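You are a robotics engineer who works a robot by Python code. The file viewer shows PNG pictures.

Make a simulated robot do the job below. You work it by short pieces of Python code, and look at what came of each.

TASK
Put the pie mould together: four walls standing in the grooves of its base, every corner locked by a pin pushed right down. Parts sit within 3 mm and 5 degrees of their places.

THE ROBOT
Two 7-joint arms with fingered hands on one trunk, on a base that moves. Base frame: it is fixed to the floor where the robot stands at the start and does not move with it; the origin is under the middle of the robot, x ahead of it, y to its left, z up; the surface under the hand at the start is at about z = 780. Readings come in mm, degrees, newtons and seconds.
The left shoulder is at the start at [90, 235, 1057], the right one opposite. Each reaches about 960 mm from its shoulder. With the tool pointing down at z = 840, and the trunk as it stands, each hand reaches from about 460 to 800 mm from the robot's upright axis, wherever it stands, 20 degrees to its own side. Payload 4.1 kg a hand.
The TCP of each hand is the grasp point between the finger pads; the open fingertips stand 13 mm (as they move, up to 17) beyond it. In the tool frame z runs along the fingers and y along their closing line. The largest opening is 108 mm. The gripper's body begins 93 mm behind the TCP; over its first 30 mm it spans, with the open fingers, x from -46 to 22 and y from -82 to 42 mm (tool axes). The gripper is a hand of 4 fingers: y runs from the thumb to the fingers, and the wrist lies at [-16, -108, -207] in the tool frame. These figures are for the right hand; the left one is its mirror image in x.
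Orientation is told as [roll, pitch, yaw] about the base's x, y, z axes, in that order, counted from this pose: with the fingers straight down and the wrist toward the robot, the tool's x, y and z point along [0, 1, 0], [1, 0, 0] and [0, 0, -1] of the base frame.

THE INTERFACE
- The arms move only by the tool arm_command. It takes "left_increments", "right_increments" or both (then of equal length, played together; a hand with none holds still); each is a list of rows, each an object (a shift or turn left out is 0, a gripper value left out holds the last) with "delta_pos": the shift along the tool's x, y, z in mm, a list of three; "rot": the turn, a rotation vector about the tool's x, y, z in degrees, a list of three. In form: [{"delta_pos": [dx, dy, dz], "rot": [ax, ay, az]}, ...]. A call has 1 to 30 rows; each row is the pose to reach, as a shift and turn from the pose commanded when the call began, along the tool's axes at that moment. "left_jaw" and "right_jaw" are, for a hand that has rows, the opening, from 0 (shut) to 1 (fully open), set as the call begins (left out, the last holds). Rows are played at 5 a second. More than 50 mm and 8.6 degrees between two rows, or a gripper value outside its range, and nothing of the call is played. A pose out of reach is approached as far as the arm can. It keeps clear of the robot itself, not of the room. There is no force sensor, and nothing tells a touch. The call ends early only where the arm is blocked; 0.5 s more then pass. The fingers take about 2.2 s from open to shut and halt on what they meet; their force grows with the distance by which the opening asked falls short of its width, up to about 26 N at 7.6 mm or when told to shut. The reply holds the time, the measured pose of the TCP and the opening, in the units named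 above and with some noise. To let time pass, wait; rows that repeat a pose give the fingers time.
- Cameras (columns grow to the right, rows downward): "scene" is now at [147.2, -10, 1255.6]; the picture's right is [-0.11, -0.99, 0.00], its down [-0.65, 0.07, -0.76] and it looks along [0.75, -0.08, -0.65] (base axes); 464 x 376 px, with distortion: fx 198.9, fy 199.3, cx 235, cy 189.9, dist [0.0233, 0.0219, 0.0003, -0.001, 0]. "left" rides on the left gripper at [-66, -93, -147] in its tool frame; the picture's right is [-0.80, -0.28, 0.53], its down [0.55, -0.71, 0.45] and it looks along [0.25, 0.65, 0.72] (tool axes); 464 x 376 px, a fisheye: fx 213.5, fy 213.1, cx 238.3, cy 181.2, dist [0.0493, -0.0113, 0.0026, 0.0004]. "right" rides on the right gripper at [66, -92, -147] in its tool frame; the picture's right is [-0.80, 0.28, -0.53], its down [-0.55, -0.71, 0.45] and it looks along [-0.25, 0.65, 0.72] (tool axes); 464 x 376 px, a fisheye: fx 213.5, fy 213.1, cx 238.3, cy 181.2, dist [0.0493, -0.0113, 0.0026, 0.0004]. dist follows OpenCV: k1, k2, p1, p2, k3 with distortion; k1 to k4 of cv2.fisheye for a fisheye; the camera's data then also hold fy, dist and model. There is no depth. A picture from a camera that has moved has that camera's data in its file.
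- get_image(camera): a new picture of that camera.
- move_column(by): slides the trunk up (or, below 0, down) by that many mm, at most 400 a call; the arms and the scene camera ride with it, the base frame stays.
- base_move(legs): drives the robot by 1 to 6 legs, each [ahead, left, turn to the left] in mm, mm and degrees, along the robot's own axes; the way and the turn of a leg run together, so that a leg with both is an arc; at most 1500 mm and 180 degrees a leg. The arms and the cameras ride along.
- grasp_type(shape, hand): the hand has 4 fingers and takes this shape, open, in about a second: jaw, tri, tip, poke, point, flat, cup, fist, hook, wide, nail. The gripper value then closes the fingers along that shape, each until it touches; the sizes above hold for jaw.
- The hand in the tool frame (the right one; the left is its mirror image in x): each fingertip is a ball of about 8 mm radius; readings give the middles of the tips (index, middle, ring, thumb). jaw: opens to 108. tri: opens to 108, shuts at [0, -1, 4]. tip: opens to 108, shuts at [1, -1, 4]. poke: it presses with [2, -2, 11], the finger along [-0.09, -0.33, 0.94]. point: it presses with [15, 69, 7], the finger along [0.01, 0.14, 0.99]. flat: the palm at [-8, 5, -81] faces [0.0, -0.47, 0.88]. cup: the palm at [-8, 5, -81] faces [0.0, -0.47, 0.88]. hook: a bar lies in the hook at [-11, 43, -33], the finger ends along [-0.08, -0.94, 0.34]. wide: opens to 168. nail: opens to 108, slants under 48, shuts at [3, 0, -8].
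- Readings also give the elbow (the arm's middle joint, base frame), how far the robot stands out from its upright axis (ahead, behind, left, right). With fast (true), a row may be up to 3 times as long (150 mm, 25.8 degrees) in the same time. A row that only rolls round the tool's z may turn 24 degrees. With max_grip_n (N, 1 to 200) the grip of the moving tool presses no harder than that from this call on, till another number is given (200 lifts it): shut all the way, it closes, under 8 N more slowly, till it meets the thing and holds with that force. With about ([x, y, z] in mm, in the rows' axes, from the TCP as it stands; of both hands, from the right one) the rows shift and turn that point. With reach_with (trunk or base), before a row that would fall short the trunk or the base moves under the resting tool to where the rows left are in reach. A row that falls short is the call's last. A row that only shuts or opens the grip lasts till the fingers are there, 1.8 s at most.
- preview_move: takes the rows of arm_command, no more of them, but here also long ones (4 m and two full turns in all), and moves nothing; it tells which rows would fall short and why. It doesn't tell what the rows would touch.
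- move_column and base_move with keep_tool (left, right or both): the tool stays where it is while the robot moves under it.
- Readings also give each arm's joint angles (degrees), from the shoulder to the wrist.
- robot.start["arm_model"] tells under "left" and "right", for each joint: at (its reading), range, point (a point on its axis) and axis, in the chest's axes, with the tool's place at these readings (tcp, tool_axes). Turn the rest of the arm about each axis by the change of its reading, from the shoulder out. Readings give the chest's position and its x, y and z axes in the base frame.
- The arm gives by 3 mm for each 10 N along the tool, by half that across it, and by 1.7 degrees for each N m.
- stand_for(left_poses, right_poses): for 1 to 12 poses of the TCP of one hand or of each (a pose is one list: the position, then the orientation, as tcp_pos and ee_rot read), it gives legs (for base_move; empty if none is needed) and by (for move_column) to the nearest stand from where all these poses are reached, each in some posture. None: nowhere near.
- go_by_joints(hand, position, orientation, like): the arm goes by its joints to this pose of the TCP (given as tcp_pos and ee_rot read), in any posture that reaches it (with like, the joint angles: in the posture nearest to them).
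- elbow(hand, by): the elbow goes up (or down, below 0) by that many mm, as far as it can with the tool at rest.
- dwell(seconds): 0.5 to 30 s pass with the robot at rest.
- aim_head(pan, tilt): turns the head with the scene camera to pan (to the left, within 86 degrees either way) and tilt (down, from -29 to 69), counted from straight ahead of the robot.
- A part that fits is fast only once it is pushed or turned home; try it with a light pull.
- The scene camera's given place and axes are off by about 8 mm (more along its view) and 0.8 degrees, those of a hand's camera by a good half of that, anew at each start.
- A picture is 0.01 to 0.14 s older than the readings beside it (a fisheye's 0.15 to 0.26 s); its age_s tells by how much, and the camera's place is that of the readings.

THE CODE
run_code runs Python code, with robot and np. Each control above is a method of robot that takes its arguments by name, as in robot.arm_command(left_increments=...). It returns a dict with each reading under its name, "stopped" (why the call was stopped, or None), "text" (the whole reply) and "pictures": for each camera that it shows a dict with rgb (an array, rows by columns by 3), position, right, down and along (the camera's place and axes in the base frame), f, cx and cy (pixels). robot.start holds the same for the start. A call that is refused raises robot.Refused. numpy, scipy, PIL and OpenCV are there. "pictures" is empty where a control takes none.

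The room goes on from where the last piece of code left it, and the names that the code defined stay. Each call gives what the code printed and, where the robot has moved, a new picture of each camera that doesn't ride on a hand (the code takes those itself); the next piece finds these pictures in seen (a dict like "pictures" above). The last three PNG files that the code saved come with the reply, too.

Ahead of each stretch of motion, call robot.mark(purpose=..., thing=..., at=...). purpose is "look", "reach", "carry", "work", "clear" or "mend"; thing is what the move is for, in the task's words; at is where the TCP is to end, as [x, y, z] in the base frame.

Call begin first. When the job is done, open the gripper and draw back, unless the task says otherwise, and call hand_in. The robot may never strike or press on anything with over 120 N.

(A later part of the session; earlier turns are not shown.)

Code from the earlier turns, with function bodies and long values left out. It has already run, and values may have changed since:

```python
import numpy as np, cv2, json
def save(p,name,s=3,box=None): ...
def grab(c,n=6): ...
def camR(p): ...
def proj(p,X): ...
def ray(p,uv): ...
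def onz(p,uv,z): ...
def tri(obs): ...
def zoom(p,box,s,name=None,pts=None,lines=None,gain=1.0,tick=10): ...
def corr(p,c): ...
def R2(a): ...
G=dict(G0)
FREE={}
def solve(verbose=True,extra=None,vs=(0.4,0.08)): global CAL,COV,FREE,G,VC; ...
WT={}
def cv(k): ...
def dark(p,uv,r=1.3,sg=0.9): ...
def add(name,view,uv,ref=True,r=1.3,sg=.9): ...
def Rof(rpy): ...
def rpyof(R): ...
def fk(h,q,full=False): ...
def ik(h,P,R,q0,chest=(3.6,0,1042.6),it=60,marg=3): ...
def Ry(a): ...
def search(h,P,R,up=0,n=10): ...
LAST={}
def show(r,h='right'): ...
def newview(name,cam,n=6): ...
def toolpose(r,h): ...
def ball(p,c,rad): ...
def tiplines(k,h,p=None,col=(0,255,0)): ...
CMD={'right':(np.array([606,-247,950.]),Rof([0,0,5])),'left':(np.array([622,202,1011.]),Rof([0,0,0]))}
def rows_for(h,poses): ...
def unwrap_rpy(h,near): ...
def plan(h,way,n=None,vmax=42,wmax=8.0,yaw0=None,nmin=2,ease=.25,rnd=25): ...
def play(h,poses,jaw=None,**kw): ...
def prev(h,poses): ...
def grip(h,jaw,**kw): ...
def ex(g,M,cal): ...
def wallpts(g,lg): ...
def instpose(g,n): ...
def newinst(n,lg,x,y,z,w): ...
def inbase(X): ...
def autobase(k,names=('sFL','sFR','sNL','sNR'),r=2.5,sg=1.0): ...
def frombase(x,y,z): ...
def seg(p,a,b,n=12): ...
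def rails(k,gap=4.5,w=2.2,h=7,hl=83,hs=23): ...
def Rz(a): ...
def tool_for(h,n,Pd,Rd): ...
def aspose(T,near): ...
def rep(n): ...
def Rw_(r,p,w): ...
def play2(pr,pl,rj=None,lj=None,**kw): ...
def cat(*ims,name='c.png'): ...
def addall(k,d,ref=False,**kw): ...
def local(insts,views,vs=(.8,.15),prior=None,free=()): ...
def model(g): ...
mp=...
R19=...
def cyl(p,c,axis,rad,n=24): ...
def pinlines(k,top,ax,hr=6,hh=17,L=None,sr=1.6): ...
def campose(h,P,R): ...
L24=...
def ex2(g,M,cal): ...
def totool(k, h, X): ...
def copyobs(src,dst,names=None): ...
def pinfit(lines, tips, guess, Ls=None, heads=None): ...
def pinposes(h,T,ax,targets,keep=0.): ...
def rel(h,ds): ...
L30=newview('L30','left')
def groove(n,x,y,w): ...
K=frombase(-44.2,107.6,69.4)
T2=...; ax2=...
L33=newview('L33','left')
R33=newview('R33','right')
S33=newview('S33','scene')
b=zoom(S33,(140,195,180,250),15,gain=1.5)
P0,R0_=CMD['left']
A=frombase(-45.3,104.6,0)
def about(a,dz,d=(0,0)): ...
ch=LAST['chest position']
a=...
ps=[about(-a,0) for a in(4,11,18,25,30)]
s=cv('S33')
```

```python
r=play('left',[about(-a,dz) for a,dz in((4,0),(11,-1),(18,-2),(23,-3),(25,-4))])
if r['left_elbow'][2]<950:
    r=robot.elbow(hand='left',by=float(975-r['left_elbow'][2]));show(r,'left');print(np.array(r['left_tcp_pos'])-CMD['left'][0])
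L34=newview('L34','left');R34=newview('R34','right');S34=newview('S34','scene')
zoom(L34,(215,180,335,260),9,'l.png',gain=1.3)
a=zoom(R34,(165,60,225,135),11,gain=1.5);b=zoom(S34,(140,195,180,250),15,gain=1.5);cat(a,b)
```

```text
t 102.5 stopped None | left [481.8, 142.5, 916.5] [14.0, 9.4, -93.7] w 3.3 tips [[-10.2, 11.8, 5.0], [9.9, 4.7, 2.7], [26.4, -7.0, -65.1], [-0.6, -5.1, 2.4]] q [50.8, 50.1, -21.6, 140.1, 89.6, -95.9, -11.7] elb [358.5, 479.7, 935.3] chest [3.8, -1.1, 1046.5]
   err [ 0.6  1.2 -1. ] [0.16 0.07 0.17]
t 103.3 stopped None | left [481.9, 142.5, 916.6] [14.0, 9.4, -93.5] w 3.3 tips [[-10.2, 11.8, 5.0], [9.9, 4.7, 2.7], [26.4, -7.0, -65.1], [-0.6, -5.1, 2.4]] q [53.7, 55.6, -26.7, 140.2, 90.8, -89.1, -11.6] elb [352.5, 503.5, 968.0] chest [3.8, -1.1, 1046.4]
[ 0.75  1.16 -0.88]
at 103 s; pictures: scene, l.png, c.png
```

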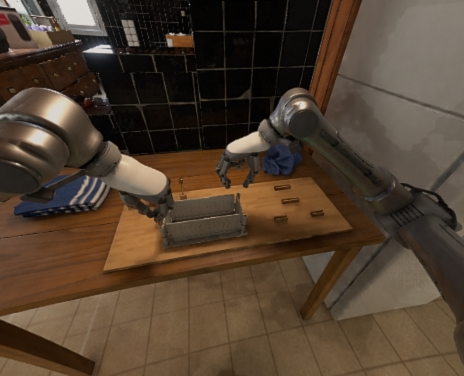

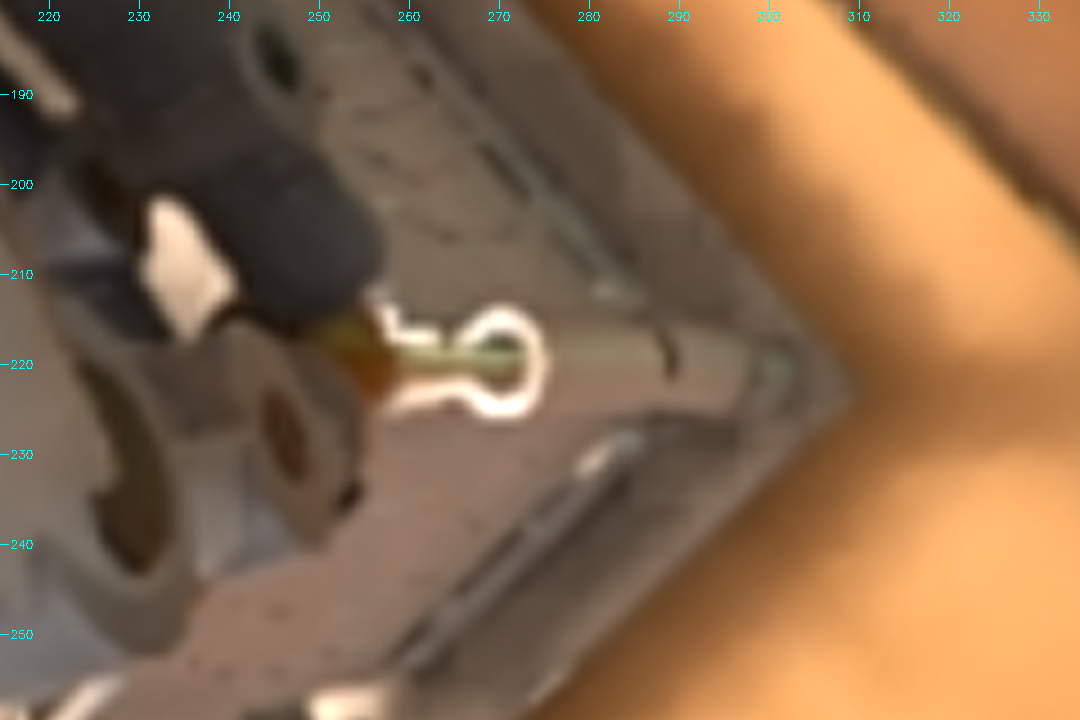

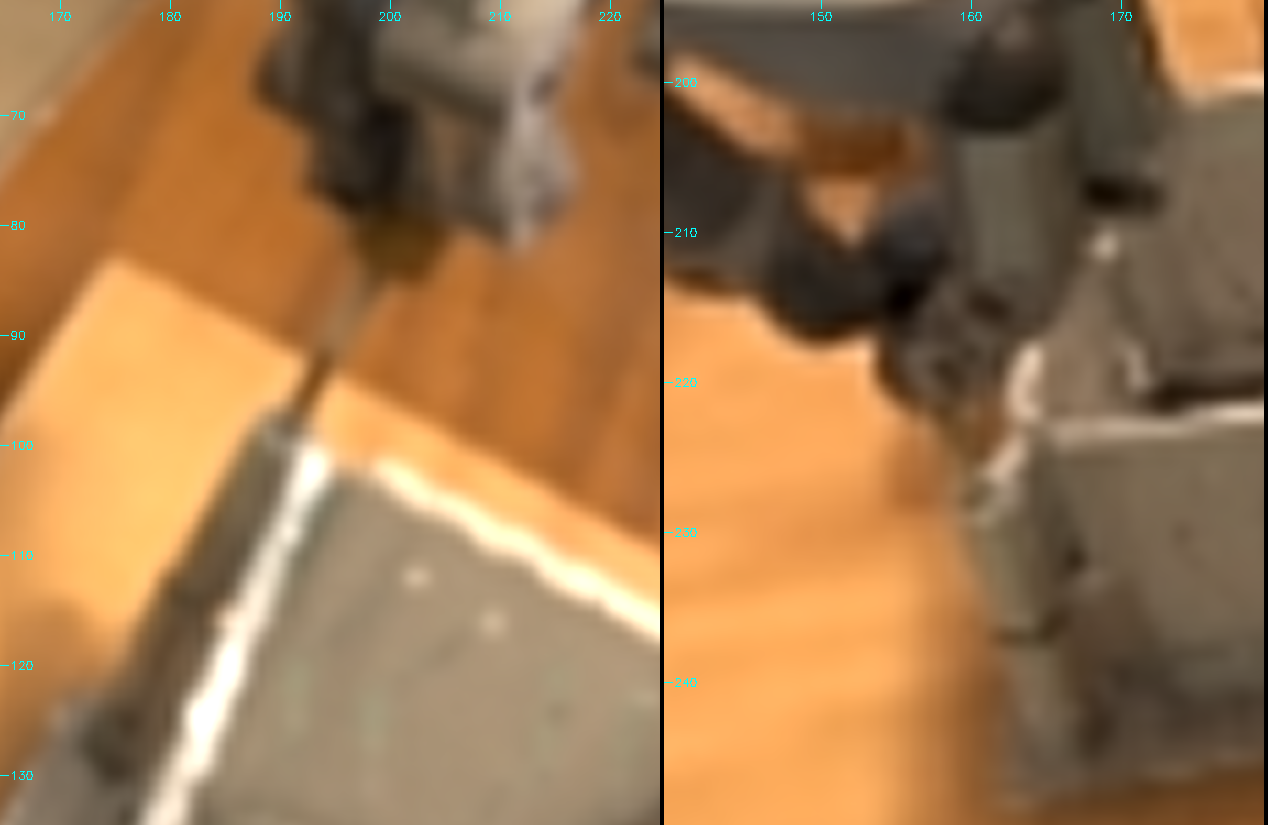

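```python
r=play('left',rel('left',[(.2,0,-4),(.4,0,-10),(.5,0,-16),(.5,0,-22),(.5,0,-26),(.5,0,-29)]))
L35=newview('L35','left');R35=newview('R35','right');S35=newview('S35','scene')
zoom(L35,(215,180,335,260),9,'l.png',gain=1.5)
a=zoom(R35,(165,60,225,135),11,gain=1.5);b=zoom(S35,(140,195,180,250),15,gain=1.5);cat(a,b)
```

```text
t 105.0 stopped None | left [482.0, 141.1, 891.8] [14.3, 9.2, -93.6] w 3.6 tips [[-10.1, 10.3, 4.3], [9.8, 4.7, 1.3], [26.4, -7.0, -65.1], [-1.6, -6.4, 2.6]] q [50.2, 55.1, -28.6, 140.9, 86.5, -87.6, -13.1] elb [340.4, 502.6, 946.3] chest [3.7, -0.9, 1046.8]
   err [ 0.3 -0.3  3.3] [-0.06 -0.21  0.22]
at 105 s; pictures: scene, l.png, c.png
```

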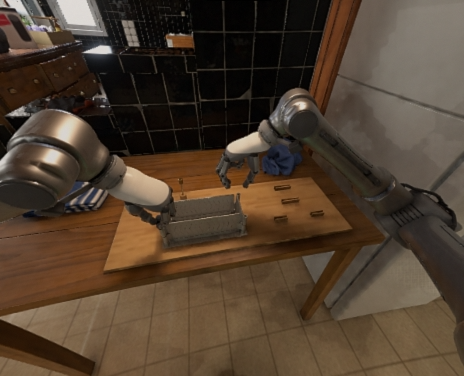

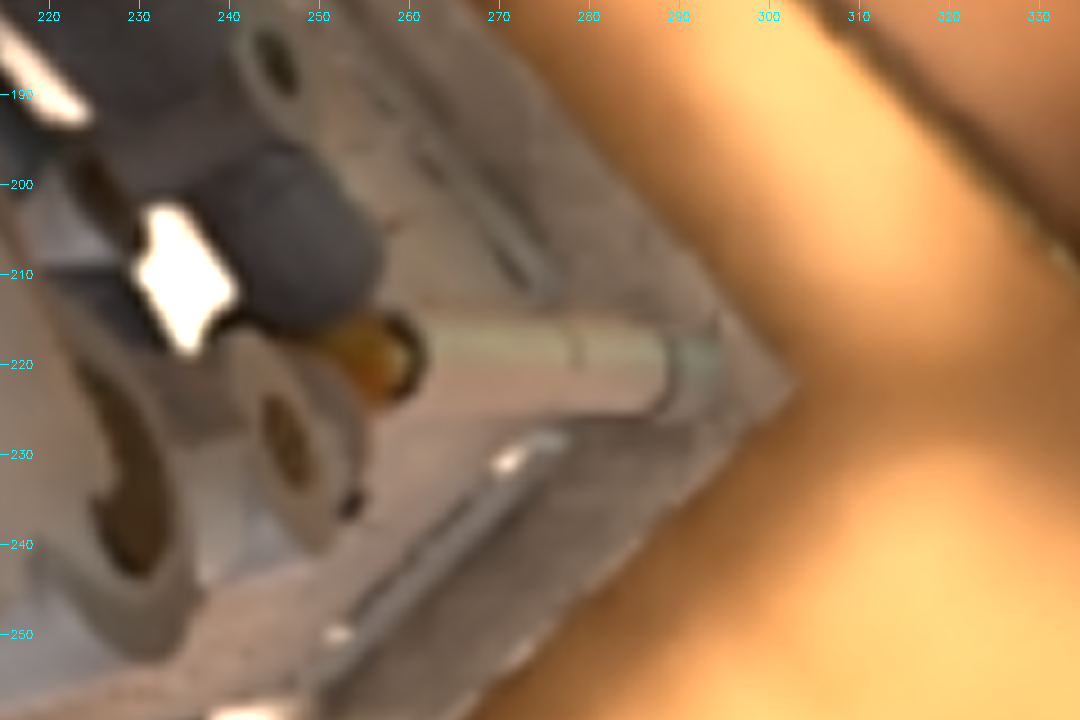

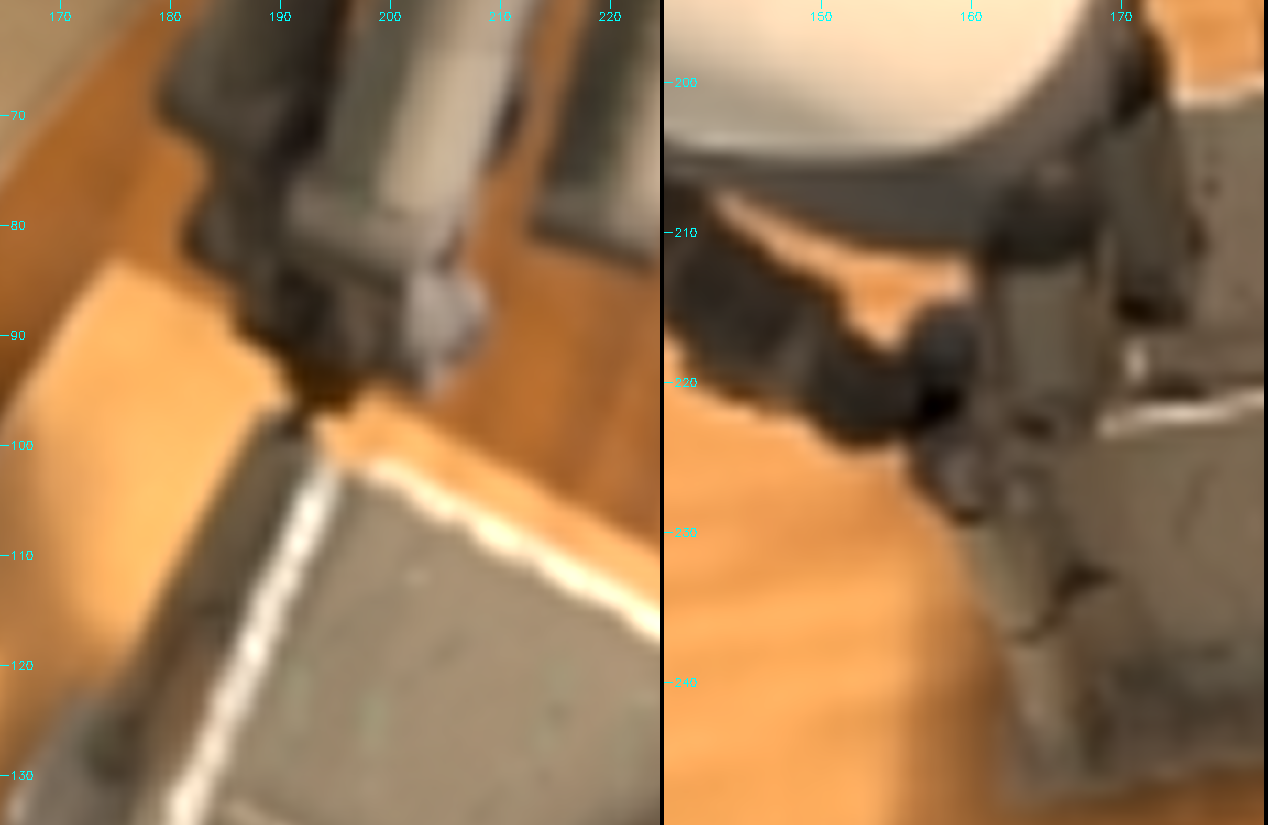

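```python
robot.mark(purpose='clear',thing='second pin',at=[482,141,920])
r=play('left',rel('left',[(0,0,3.3),(0,0,4),(0,0,8)]),0.28)
robot.mark(purpose='reach',thing='third pin',at=[645,156,886])
P0=CMD['left'][0]
ps=plan('left',[[P0[0]+3,P0[1],922,12,8,-92],[645,155.5,920,0,0,-70],[645,155.5,886,0,0,-70]],vmax=32,rnd=16);print(len(ps))
r=play('left',ps)
L36=newview('L36','left');R36=newview('R36','right');S36=newview('S36','scene');M=model(G)
ls=[]
for i in'34': ls+=pinlines('L36',FREE['p'+i],M['h'+i]-FREE['p'+i],hh=16)
zoom(L36,(200,60,450,290),5,'l.png',gain=1.2,tick=10,lines=ls,pts=mp('L36','SR','F','N'))
a=zoom(R36,(170,70,280,150),7,gain=1.4);b=zoom(S36,(140,175,190,250),9,gain=1.5);cat(a,b)
```

```text
t 106.1 stopped None | left [481.6, 142.4, 896.4] [14.1, 9.4, -93.7] w 29.0 tips [[-10.4, 23.1, 3.8], [9.3, 23.3, 3.7], [26.8, -8.6, -58.9], [0.5, -23.8, 3.3]] q [51.0, 55.4, -28.3, 140.9, 87.6, -88.0, -12.7] elb [342.5, 503.5, 955.3] chest [4.0, -0.4, 1046.8]
   err [-0.1  1.  -0.1] [ 0.15 -0.02  0.15]
10
t 108.6 stopped None | left [644.4, 156.8, 886.3] [-0.4, -0.1, -70.1] w 29.0 tips [[-10.4, 23.1, 3.8], [9.3, 23.3, 3.7], [26.8, -8.6, -58.9], [0.5, -23.8, 3.3]] q [55.4, 48.6, -30.2, 107.1, 86.0, -82.4, -11.0] elb [378.0, 462.8, 950.2] chest [4.0, 0.0, 1046.7]
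   err [-0.6  1.3  0.3] [-0.23  0.34 -0.1 ]
at 109 s; pictures: scene, l.png, c.png
```

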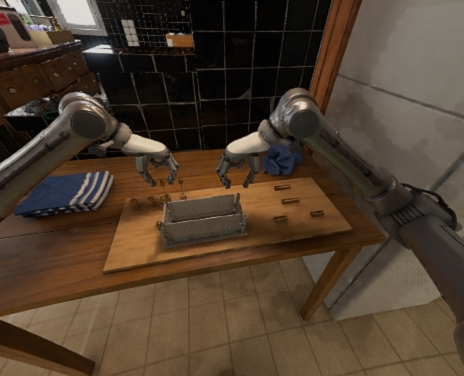

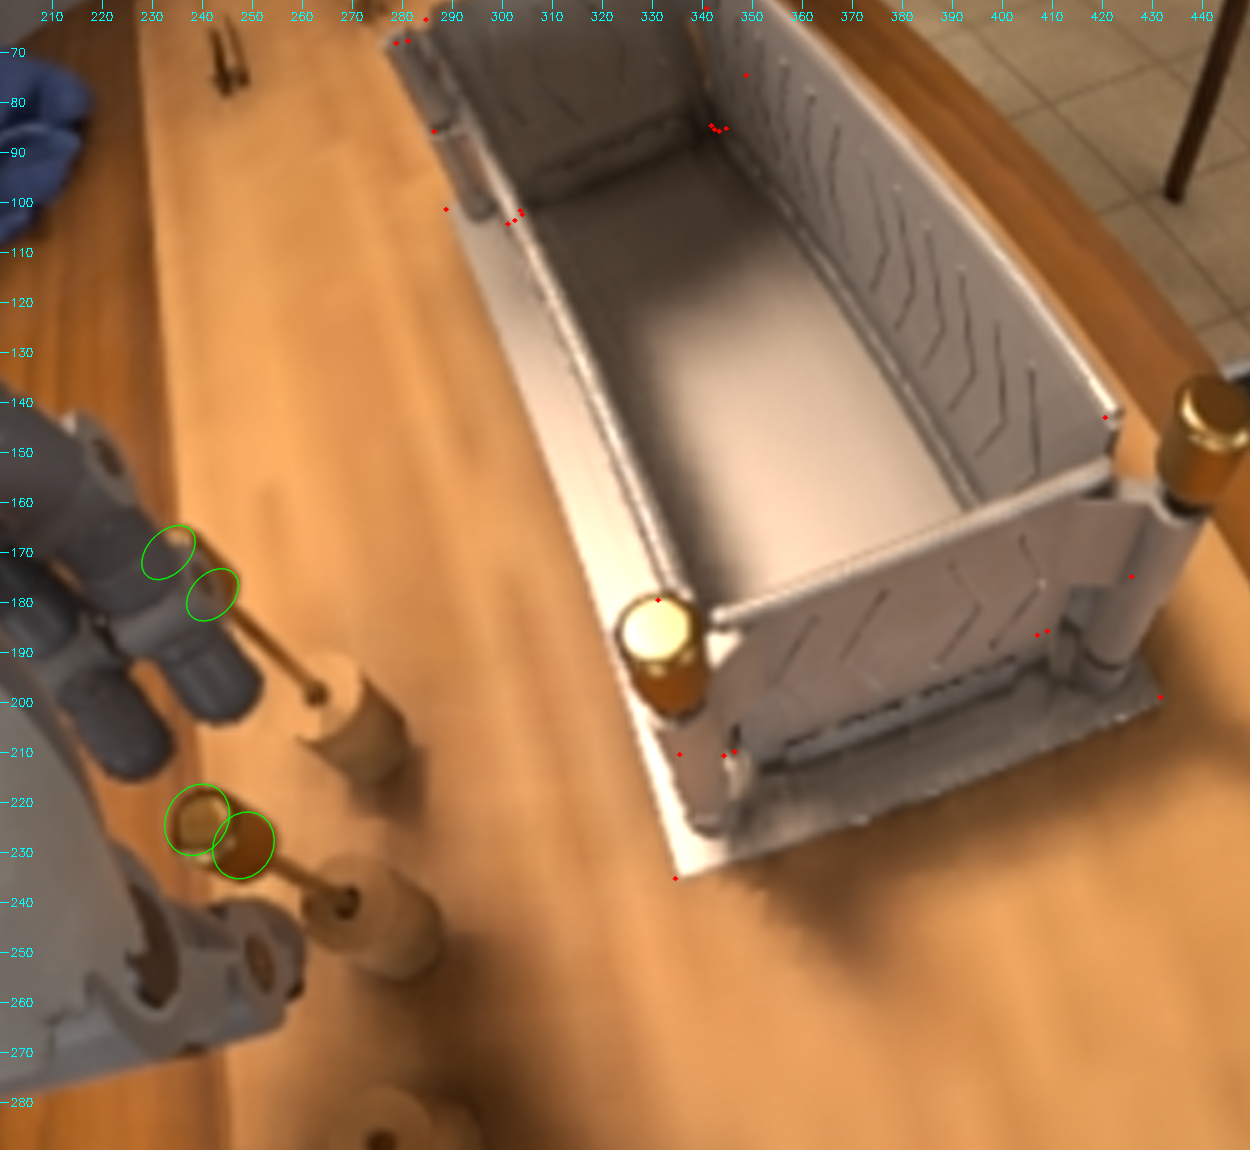

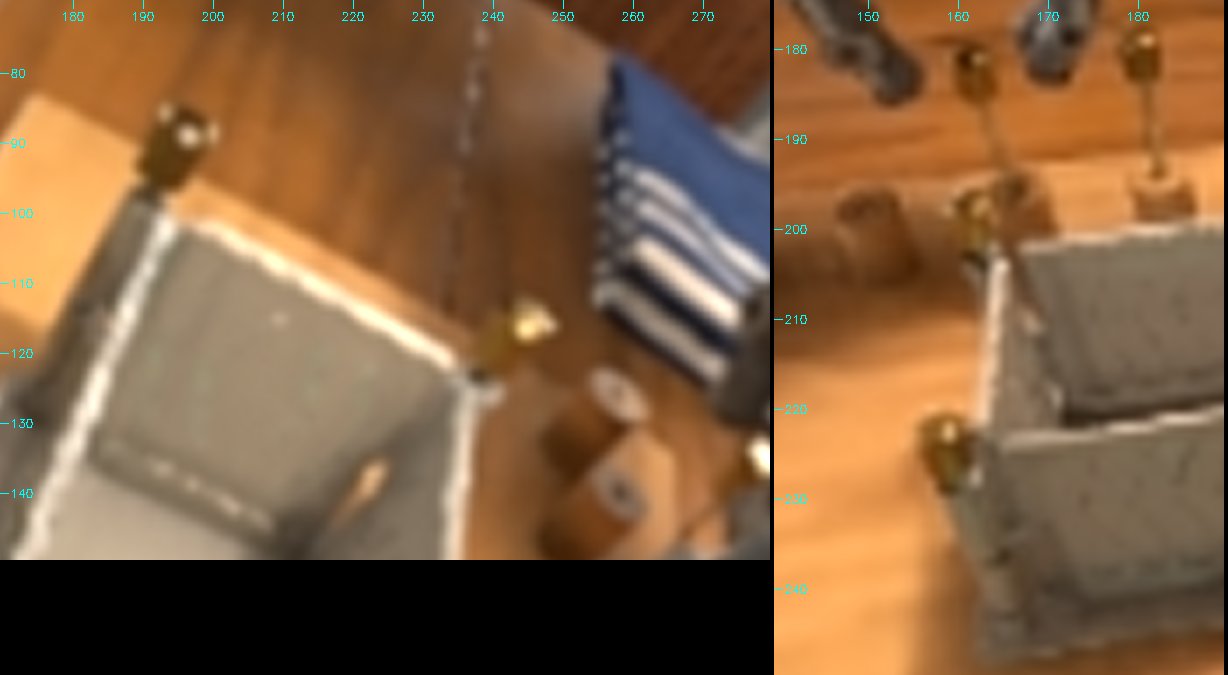

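```python
addall('L36',{'pFL':(335.6,235.3),'pNL':(432.3,200),'h2':(275.8,288),'h3':(269,240),'h4':(263,198.3),'p3':(239.8,223.7),'q1':(330.7,185.5),'q2':(442,140),'N.tL':(423,142)})
copyobs('R30','R36',['SR.kL','SR.tL','SR.tR','pNR','pFR','N.tR','h1','h2']);addall('R36',{'q1':(245.3,115),'q2':(196.7,87)})
copyobs('S30','S36',['SR.kL','SR.kR','pNR','pNL']);addall('S36',{'q1':(161.2,196.7),'q2':(158.6,222)});WT['q1']=.6
local([],['L36','R36','S36'],vs=(1.2,.15),free=['q1','q2'])
def headtool(k,uv,z=890.2): return totool(k,'left',onz(cv(k),uv,z))[0]
print(headtool('L24',(239.4,226.4))-[4.36,2.1,.3],headtool('L30',(241.3,223)),headtool('L36',(239.8,223.7)))
a=zoom(L24,(215,185,275,270),7,gain=1.5);b=zoom(L30,(215,185,275,270),7,gain=1.5);c_=zoom(L36,(215,185,275,270),7,gain=1.5);cat(a,b,c_)
```

```text
L36 [-0.75  0.01  1.27 -0.    0.01 -0.03] {'pNL': [0.6, -0.9], 'N.tL': [-0.7, 0.9]}
R36 [ 0.72 -1.24  0.76 -0.01  0.07  0.02] {'N.tR': [0.2, -0.7]}
S36 [-0.36 -0.05 -0.24  0.01 -0.05 -0.03] {}
q1 [571.15 144.78 892.  ] base [ 42.73 106.55  92.98] sd [0.47 0.59 0.9 ]
q2 [482.65 136.58 891.91] base [-46.14 106.32  92.88] sd [0.59 0.61 0.77]
[-1.1  -0.48 -1.06] [-2.22  1.14 -1.99] [-0.08 -0.15 -4.45]
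at 109 s; pictures: c.png
```

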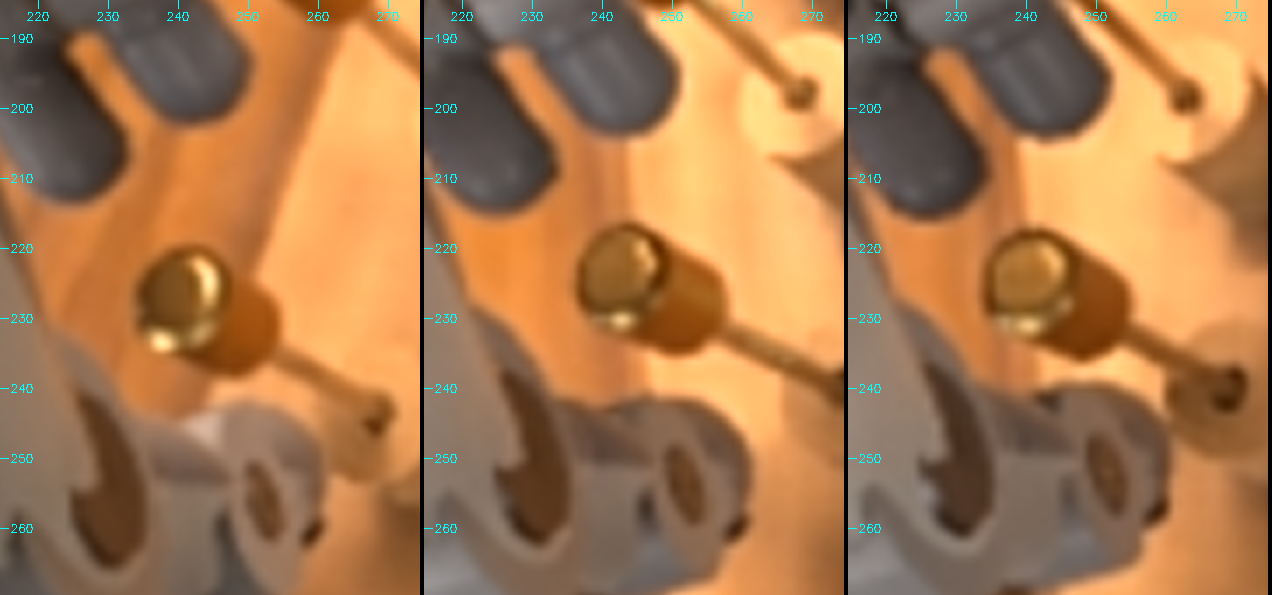

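```python
wr=[585,-262,915,0,-3,58]
q,ep,er,el=ik('right',wr[:3],Rof(wr[3:]),LAST['right_joint angles'],LAST['chest position'],it=12);pts=fk('right',q,True)[2]+LAST['chest position'];print(q,el,pts[5])
a,b=pts[3][:2],pts[5][:2];t=np.clip((np.array([450,-560])-a)@(b-a)/((b-a)@(b-a)),0,1);print('forearm to fridge corner',np.linalg.norm(a+t*(b-a)-[450,-560]))
qq=campose('right',np.array(wr[:3],float),Rof(wr[3:]));print(qq['position'])
zoom(R19,(60,0,464,300),2,'a.png',pts=proj(qq,[frombase(sx*45,-109,z) for sx in(1,-1) for z in(70,80,120,160)]),tick=40)
P0=CMD['left'][0];K=frombase(-45.4,-108.8,69.4);print(K)
pl=plan('left',[[P0[0],P0[1],945,0,0,-70],[595,70,970,0,0,-75],[K[0]+1,K[1]+1,967,0,0,-80]],vmax=32,rnd=18,ease=.3);print(len(pl),[p[0].round() for p in pl[:6]])
pr=plan('right',[wr],n=10)
r=robot.preview_move(right_increments=rows_for('right',pr+[pr[-1]]*(len(pl)-10+1)),left_increments=rows_for('left',pl+[(pl[-1][0]-[0,0,82],pl[-1][1])]));print(r['text'])
```

```text
[ 41.62  63.49 -16.76 119.78  89.83 -79.28  -3.44] [ 287.3  -549.89  958.83] [ 535.72 -371.4  1116.03]
forearm to fridge corner 103.14645156506606
[ 471.26 -314.63 1059.28]
[502.69 -77.61 868.42]
15 [array([645., 156., 890.]), array([645., 156., 900.]), array([645., 156., 918.]), array([643., 153., 940.]), array([631., 132., 952.]), array([616., 105., 960.])]
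every row is in reach
left fingertips at the last pose, as now bent (base frame): [[498.0, -101.0, 881.0], [517.0, -97.0, 881.0], [529.0, -64.0, 944.0], [501.0, -53.0, 882.0]]
right fingertips at the last pose, as now bent (base frame): [[590.0, -237.0, 912.0], [605.0, -247.0, 912.0], [602.0, -285.0, 975.0], [574.0, -284.0, 911.0]]
at 109 s; pictures: scene, a.png
```

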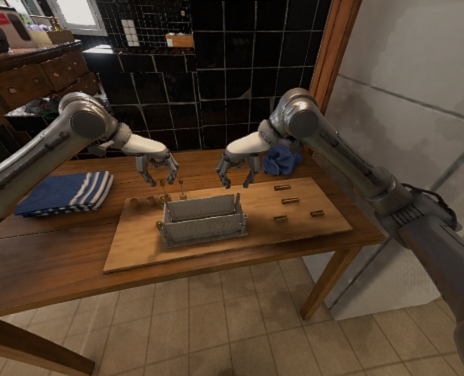

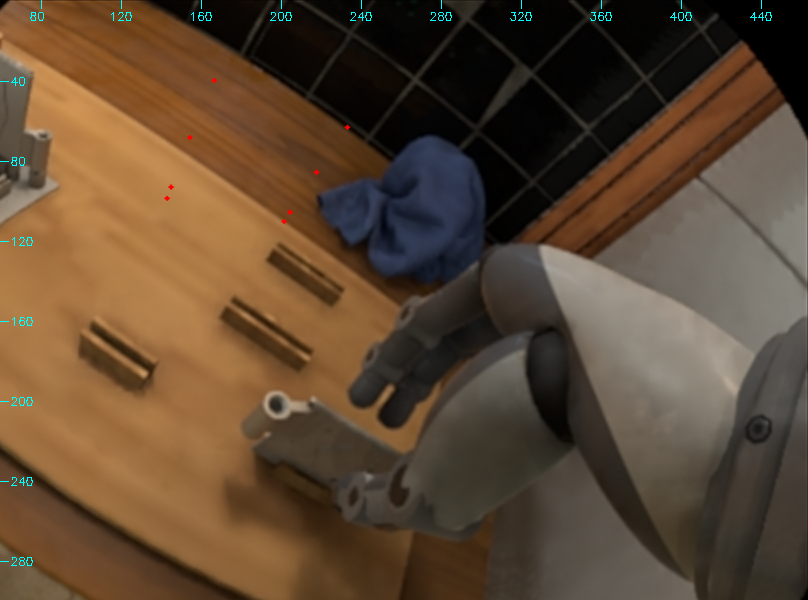

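```python
r=play('left',[CMD['left']]*6,0.0,max_grip_n=16)
robot.mark(purpose='carry',thing='third pin',at=[503,-74,888])
pl=plan('left',[[P0[0],P0[1],966,0,0,-70],[585,55,978,0,0,-75],[K[0]+1,K[1],968,0,0,-80]],vmax=32,rnd=25,ease=.3);print(len(pl),[p[0].round() for p in pl[:7]])
r=play2(pr,pl)
L37=newview('L37','left');R37=newview('R37','right');S37=newview('S37','scene')
zoom(L37,(195,180,345,310),8,'l.png',gain=1.3,pts=mp('L37','SR','F','N'))
zoom(R37,(100,20,240,160),8,'a.png',gain=1.4,pts=mp('R37','SR','F','N'))
zoom(S37,(220,170,270,245),13,'s.png',gain=1.5,tick=5)
```

```text
t 111.3 stopped None | left [644.7, 157.3, 886.0] [-0.3, -0.1, -70.0] w 4.4 tips [[-9.6, 9.0, 3.0], [10.2, 6.9, 4.0], [26.5, -4.1, -71.4], [-0.8, -10.5, 3.1]] q [55.3, 48.6, -30.2, 107.1, 85.9, -82.3, -11.0] elb [378.0, 462.8, 950.2] chest [4.1, 0.0, 1046.7]
   err [-0.3  1.8  0. ] [-0.2   0.25 -0.  ]
16 [array([645., 156., 889.]), array([645., 156., 899.]), array([645., 156., 916.]), array([645., 156., 939.]), array([641., 149., 961.]), array([628., 127., 969.]), array([612., 100., 973.])]
t 115.7 stopped None | right [583.7, -260.0, 915.7] [0.1, -3.0, 58.1] w 33.4 tips [[10.0, 23.4, 3.8], [-8.9, 23.1, 4.0], [-27.6, -6.5, -60.6], [-2.0, -25.6, 3.0]] q [40.9, 61.0, -13.5, 120.7, 88.7, -82.9, -2.7] elb [293.2, -540.5, 944.9] chest [4.7, -1.4, 1045.3]
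   err [-1.3  2.   0.7] [0.05 0.08 0.11]
t 115.7 stopped None | left [504.3, -77.4, 968.0] [-0.3, 0.0, -79.9] w 3.5 tips [[-10.3, 7.6, 3.9], [10.2, 6.9, 4.0], [26.5, -4.1, -71.4], [-0.8, -10.5, 3.1]] q [72.7, 29.7, -40.3, 121.0, 81.1, -85.7, 18.6] elb [460.0, 320.0, 994.4] chest [4.7, -1.4, 1045.3]
   err [0.6 0.2 0. ] [-0.05  0.3   0.1 ]
at 116 s; pictures: scene, l.png, a.png, s.png
```

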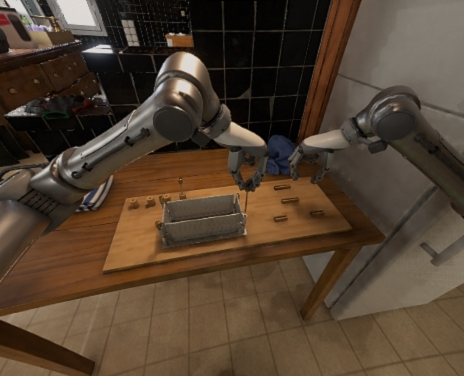

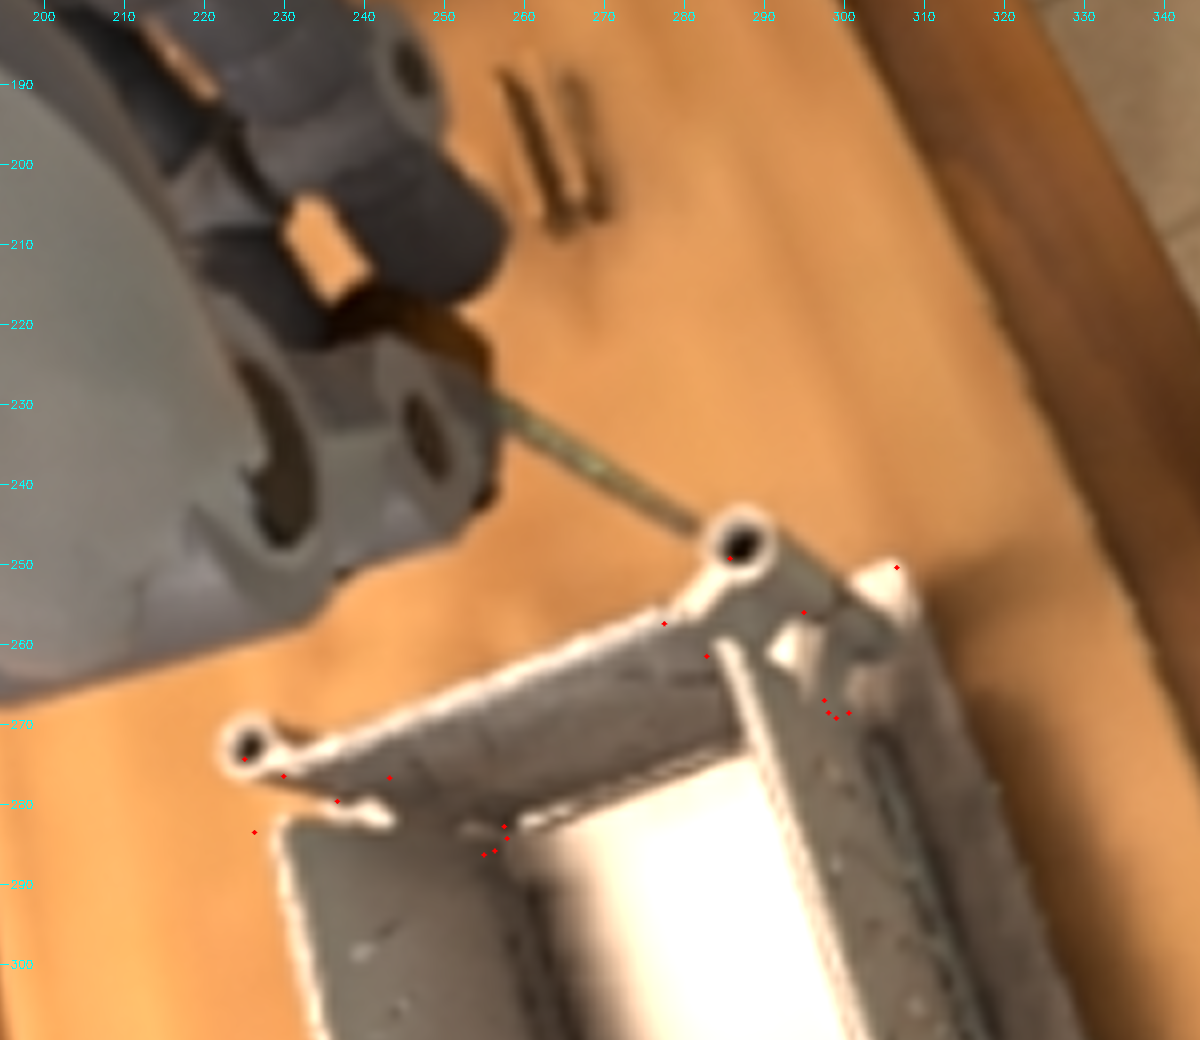

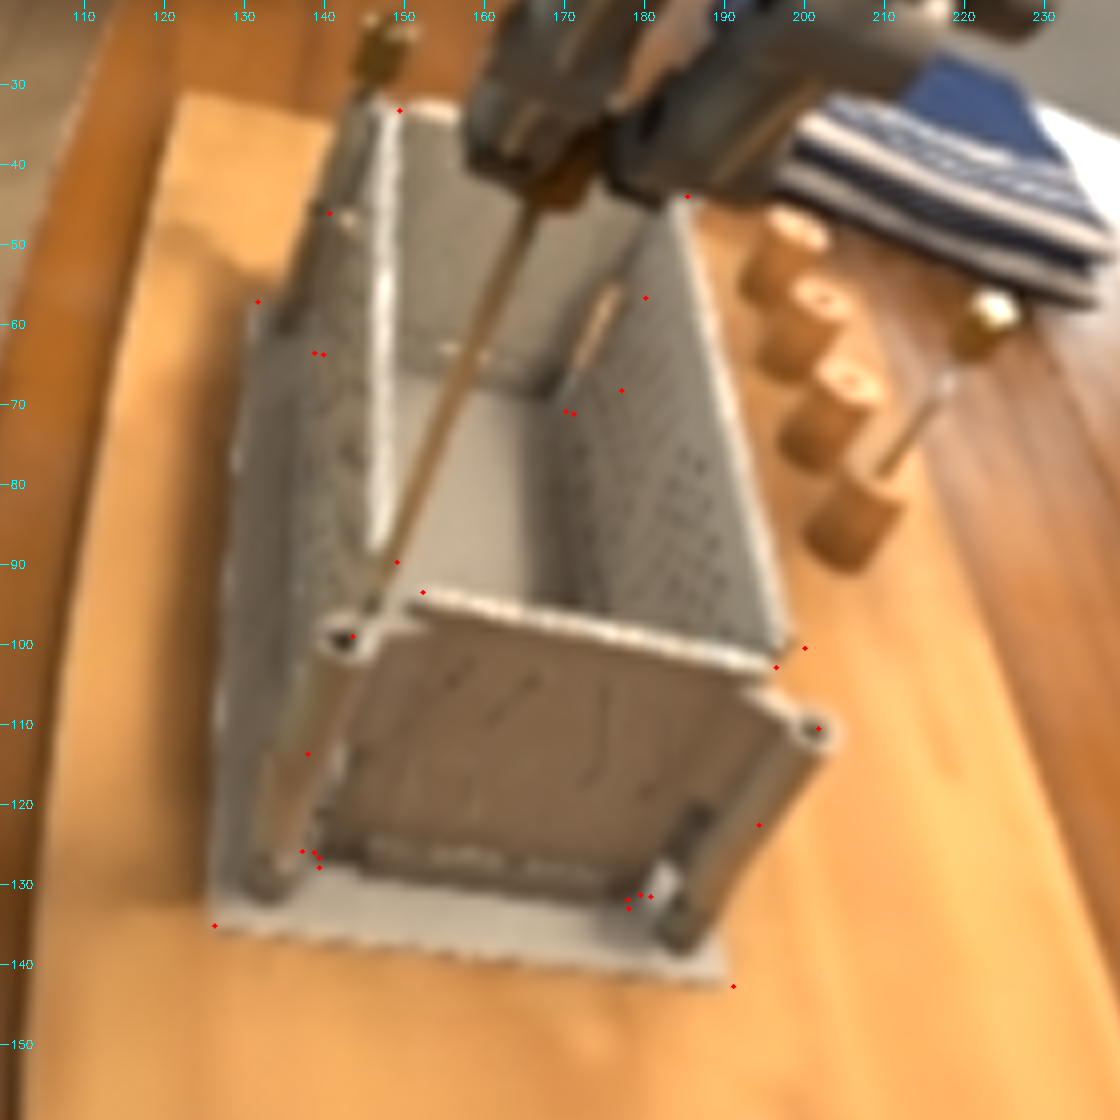

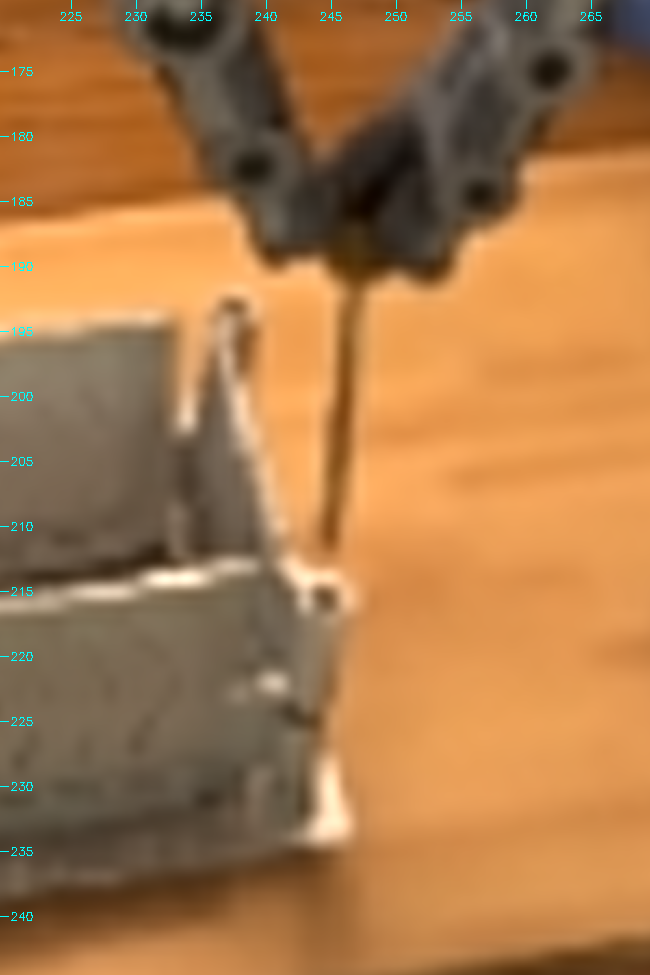

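```python
newinst('N2',True,*instpose(G,'N')[0],G['N_w']);newinst('F2',True,*instpose(G,'F')[0],G['F_w'])
addall('L37',{'SR.kL':(287.2,247.5),'SR.kR':(225.8,273),'pNR':(307.5,249.7),'N2.tR':(284.7,259.6),'F2.tL':(229.3,282)})
addall('R37',{'SR.kL':(142.5,99.2),'SR.kR':(201.2,110.9),'pNR':(125,135.6),'pFR':(190.6,143),'N2.tR':(147.2,89),'N2.tL':(148,32.8),'F2.tL':(197.6,100.8),'h3':(205.6,67.2),'h2':(202.3,56.8),'h4':(209.6,79),'p4':(223.7,58.2)})
addall('S37',{'SR.kL':(244.6,215.5),'SR.kR':(237.5,193.4),'pNR':(246.7,234.4),'F2.tL':(232.8,194.2)})
def stay(n,o):
    def f(g,M):
        b=R2(-g['byaw'])@[g[n+'_x']-G[o+'_x'],g[n+'_y']-G[o+'_y']]
        return [b[0]/.5,b[1]/1,(g[n+'_z']-G[o+'_z'])/.3,g[n+'_r']/.1,(g[n+'_w']-G[o+'_w'])/.2]
    return f
local(['N2','F2'],['L37','R37','S37'],vs=(1.2,.15),prior=lambda g,M:stay('N2','N')(g,M)+stay('F2','F')(g,M))
T3,ax3=pinfit({'L37':[(258,230.8),(268,237.2),(276,242),(281,245)],'R37':[(165.3,47),(161,58.3),(155,74),(150,86.5),(147.5,93)],'S37':[(246.8,193),(246,200),(245.3,207),(244.9,210.5)]},
  {'R37':((146,96.3),1.),'S37':((244.7,212.5),.6),'L37':((283.2,246.3),1.2)},K+[0,0,10],heads={'R37':((167.4,42.5),1.)},Ls=76.5)
print('in tool: tip',totool('L37','left',T3)[0])
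```

```text
L37 [-0.99  1.79  0.32 -0.06 -0.05  0.  ] {'pNR': [0.1, -0.6]}
R37 [ 0.28 -0.59  0.84 -0.02  0.14  0.04] {'F2.tL': [-0.0, -0.6]}
S37 [-0.14 -0.29 -0.03  0.05 -0.01  0.01] {}
N2 rpw [np.float64(-0.0), np.float64(-2.6), np.float64(5.3)] byaw 5.1 centre [-37.15  -0.39   0.99]
   kL [-46.67 104.23  37.86]
   kR [ -46.12 -105.05   37.89]
   bottom L [-37.4   93.5    0.97]
   bottom R [-36.9  -94.28   1.  ]
   sd [0.5  0.57 0.29 0.1  0.58 0.18]
F2 rpw [np.float64(-0.0), np.float64(-0.1), np.float64(185.4)] byaw 5.1 centre [37.36 -0.06  1.05]
   kL [  45.43 -104.67   38.29]
   kR [ 44.43 104.6   38.35]
   bottom L [ 37.81 -93.95   1.03]
   bottom R [36.91 93.83  1.08]
   sd [0.5  0.59 0.3  0.1  0.71 0.2 ]
res [-0.9 -0.4 -0.7 -0.9  0.7 -0.8 -1.6 -0.8 -0.3  0.4  1.   1.2  1.5  0.7 -1.2  0.9 -0.8 -1.8 -0.8 -0.8  2.   0.9]
tip [505.86 -79.65 878.45] base [ -42.43 -111.12   79.42] sd [0.26 0.37 0.91] lean of top (base x,y deg) [-0.76 -0.9 ] [0.32 0.5 ] shaft 76.9 0.5
in tool: tip [-0.56  3.42 89.06]
at 116 s; pictures: none, as the robot has not moved
```

```python
robot.mark(purpose='work',thing='third pin',at=[503,-74,888])
ps=pinposes('left',T3,ax3,[(-44.6,-109.6,78),(-45.3,-109.1,74),(-45.3,-109,68),(-45.4,-108.5,61),(-45.6,-106.8,53),(-45.8,-105.3,45),(-45.8,-105,38),(-45.7,-104.9,30),(-45.3,-104.7,22),(-45,-104.6,14),(-44.9,-104.6,7),(-44.9,-104.6,1),(-44.9,-104.6,-3)])
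r=play('left',ps)
L38=newview('L38','left');R38=newview('R38','right');S38=newview('S38','scene')
zoom(L38,(195,190,325,300),8,'l.png',gain=1.5)
a=zoom(R38,(115,55,215,150),8,gain=1.5);b=zoom(S38,(220,180,270,245),11,gain=1.5,tick=5);cat(a,b)
```

```text
t 118.8 stopped None | left [502.5, -69.6, 885.4] [-1.1, -0.8, -79.9] w 2.8 tips [[-11.2, 9.2, 3.8], [10.2, 6.9, 4.0], [26.5, -4.1, -71.4], [-0.7, -8.7, 2.2]] q [62.7, 29.9, -44.9, 123.9, 72.8, -81.6, 15.2] elb [435.9, 341.7, 929.0] chest [5.1, -2.4, 1047.5]
   err [ 0.8  0.2 -0.1] [-0.01  0.27  0.09]
at 119 s; pictures: scene, l.png, c.png
```

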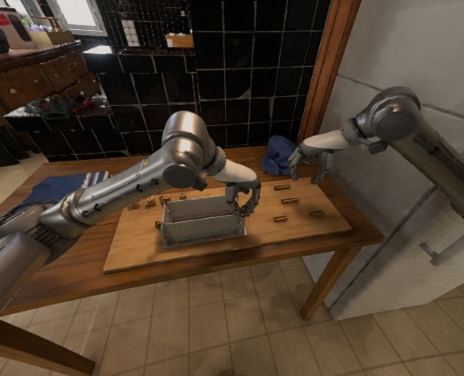

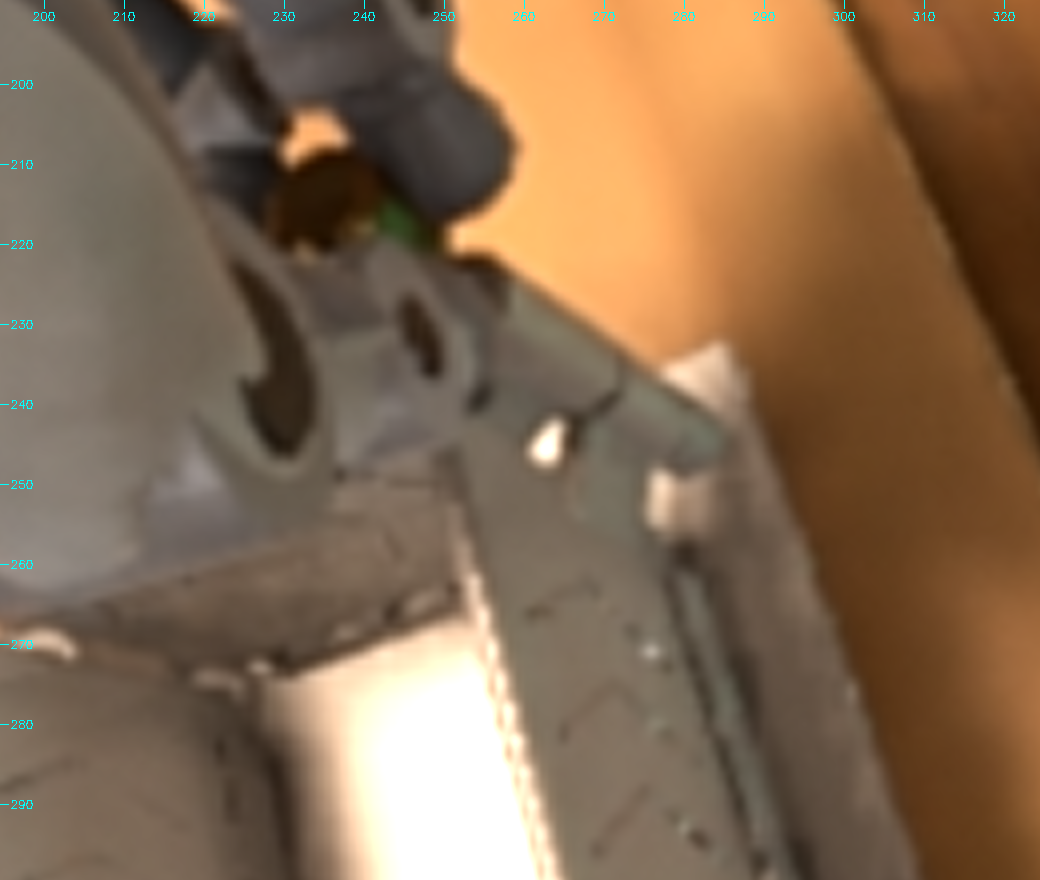

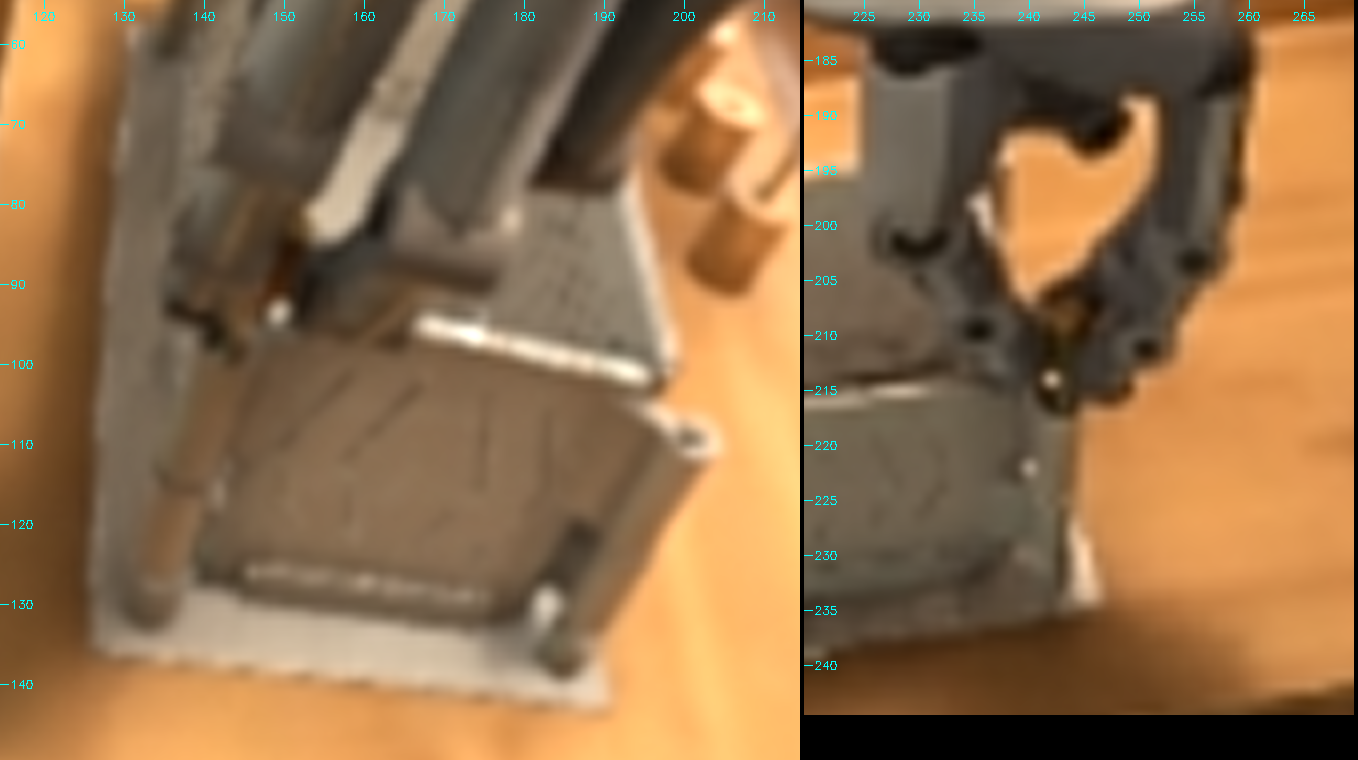

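```python
zoom(L38,(220,195,300,260),15,'l.png',gain=2.2,tick=5)
zoom(R38,(120,65,170,145),14,'a.png',gain=2.0,tick=5)
zoom(S38,(228,195,258,240),24,'s.png',gain=2.2,tick=5)
```

```text
at 119 s; pictures: l.png, a.png, s.png
```

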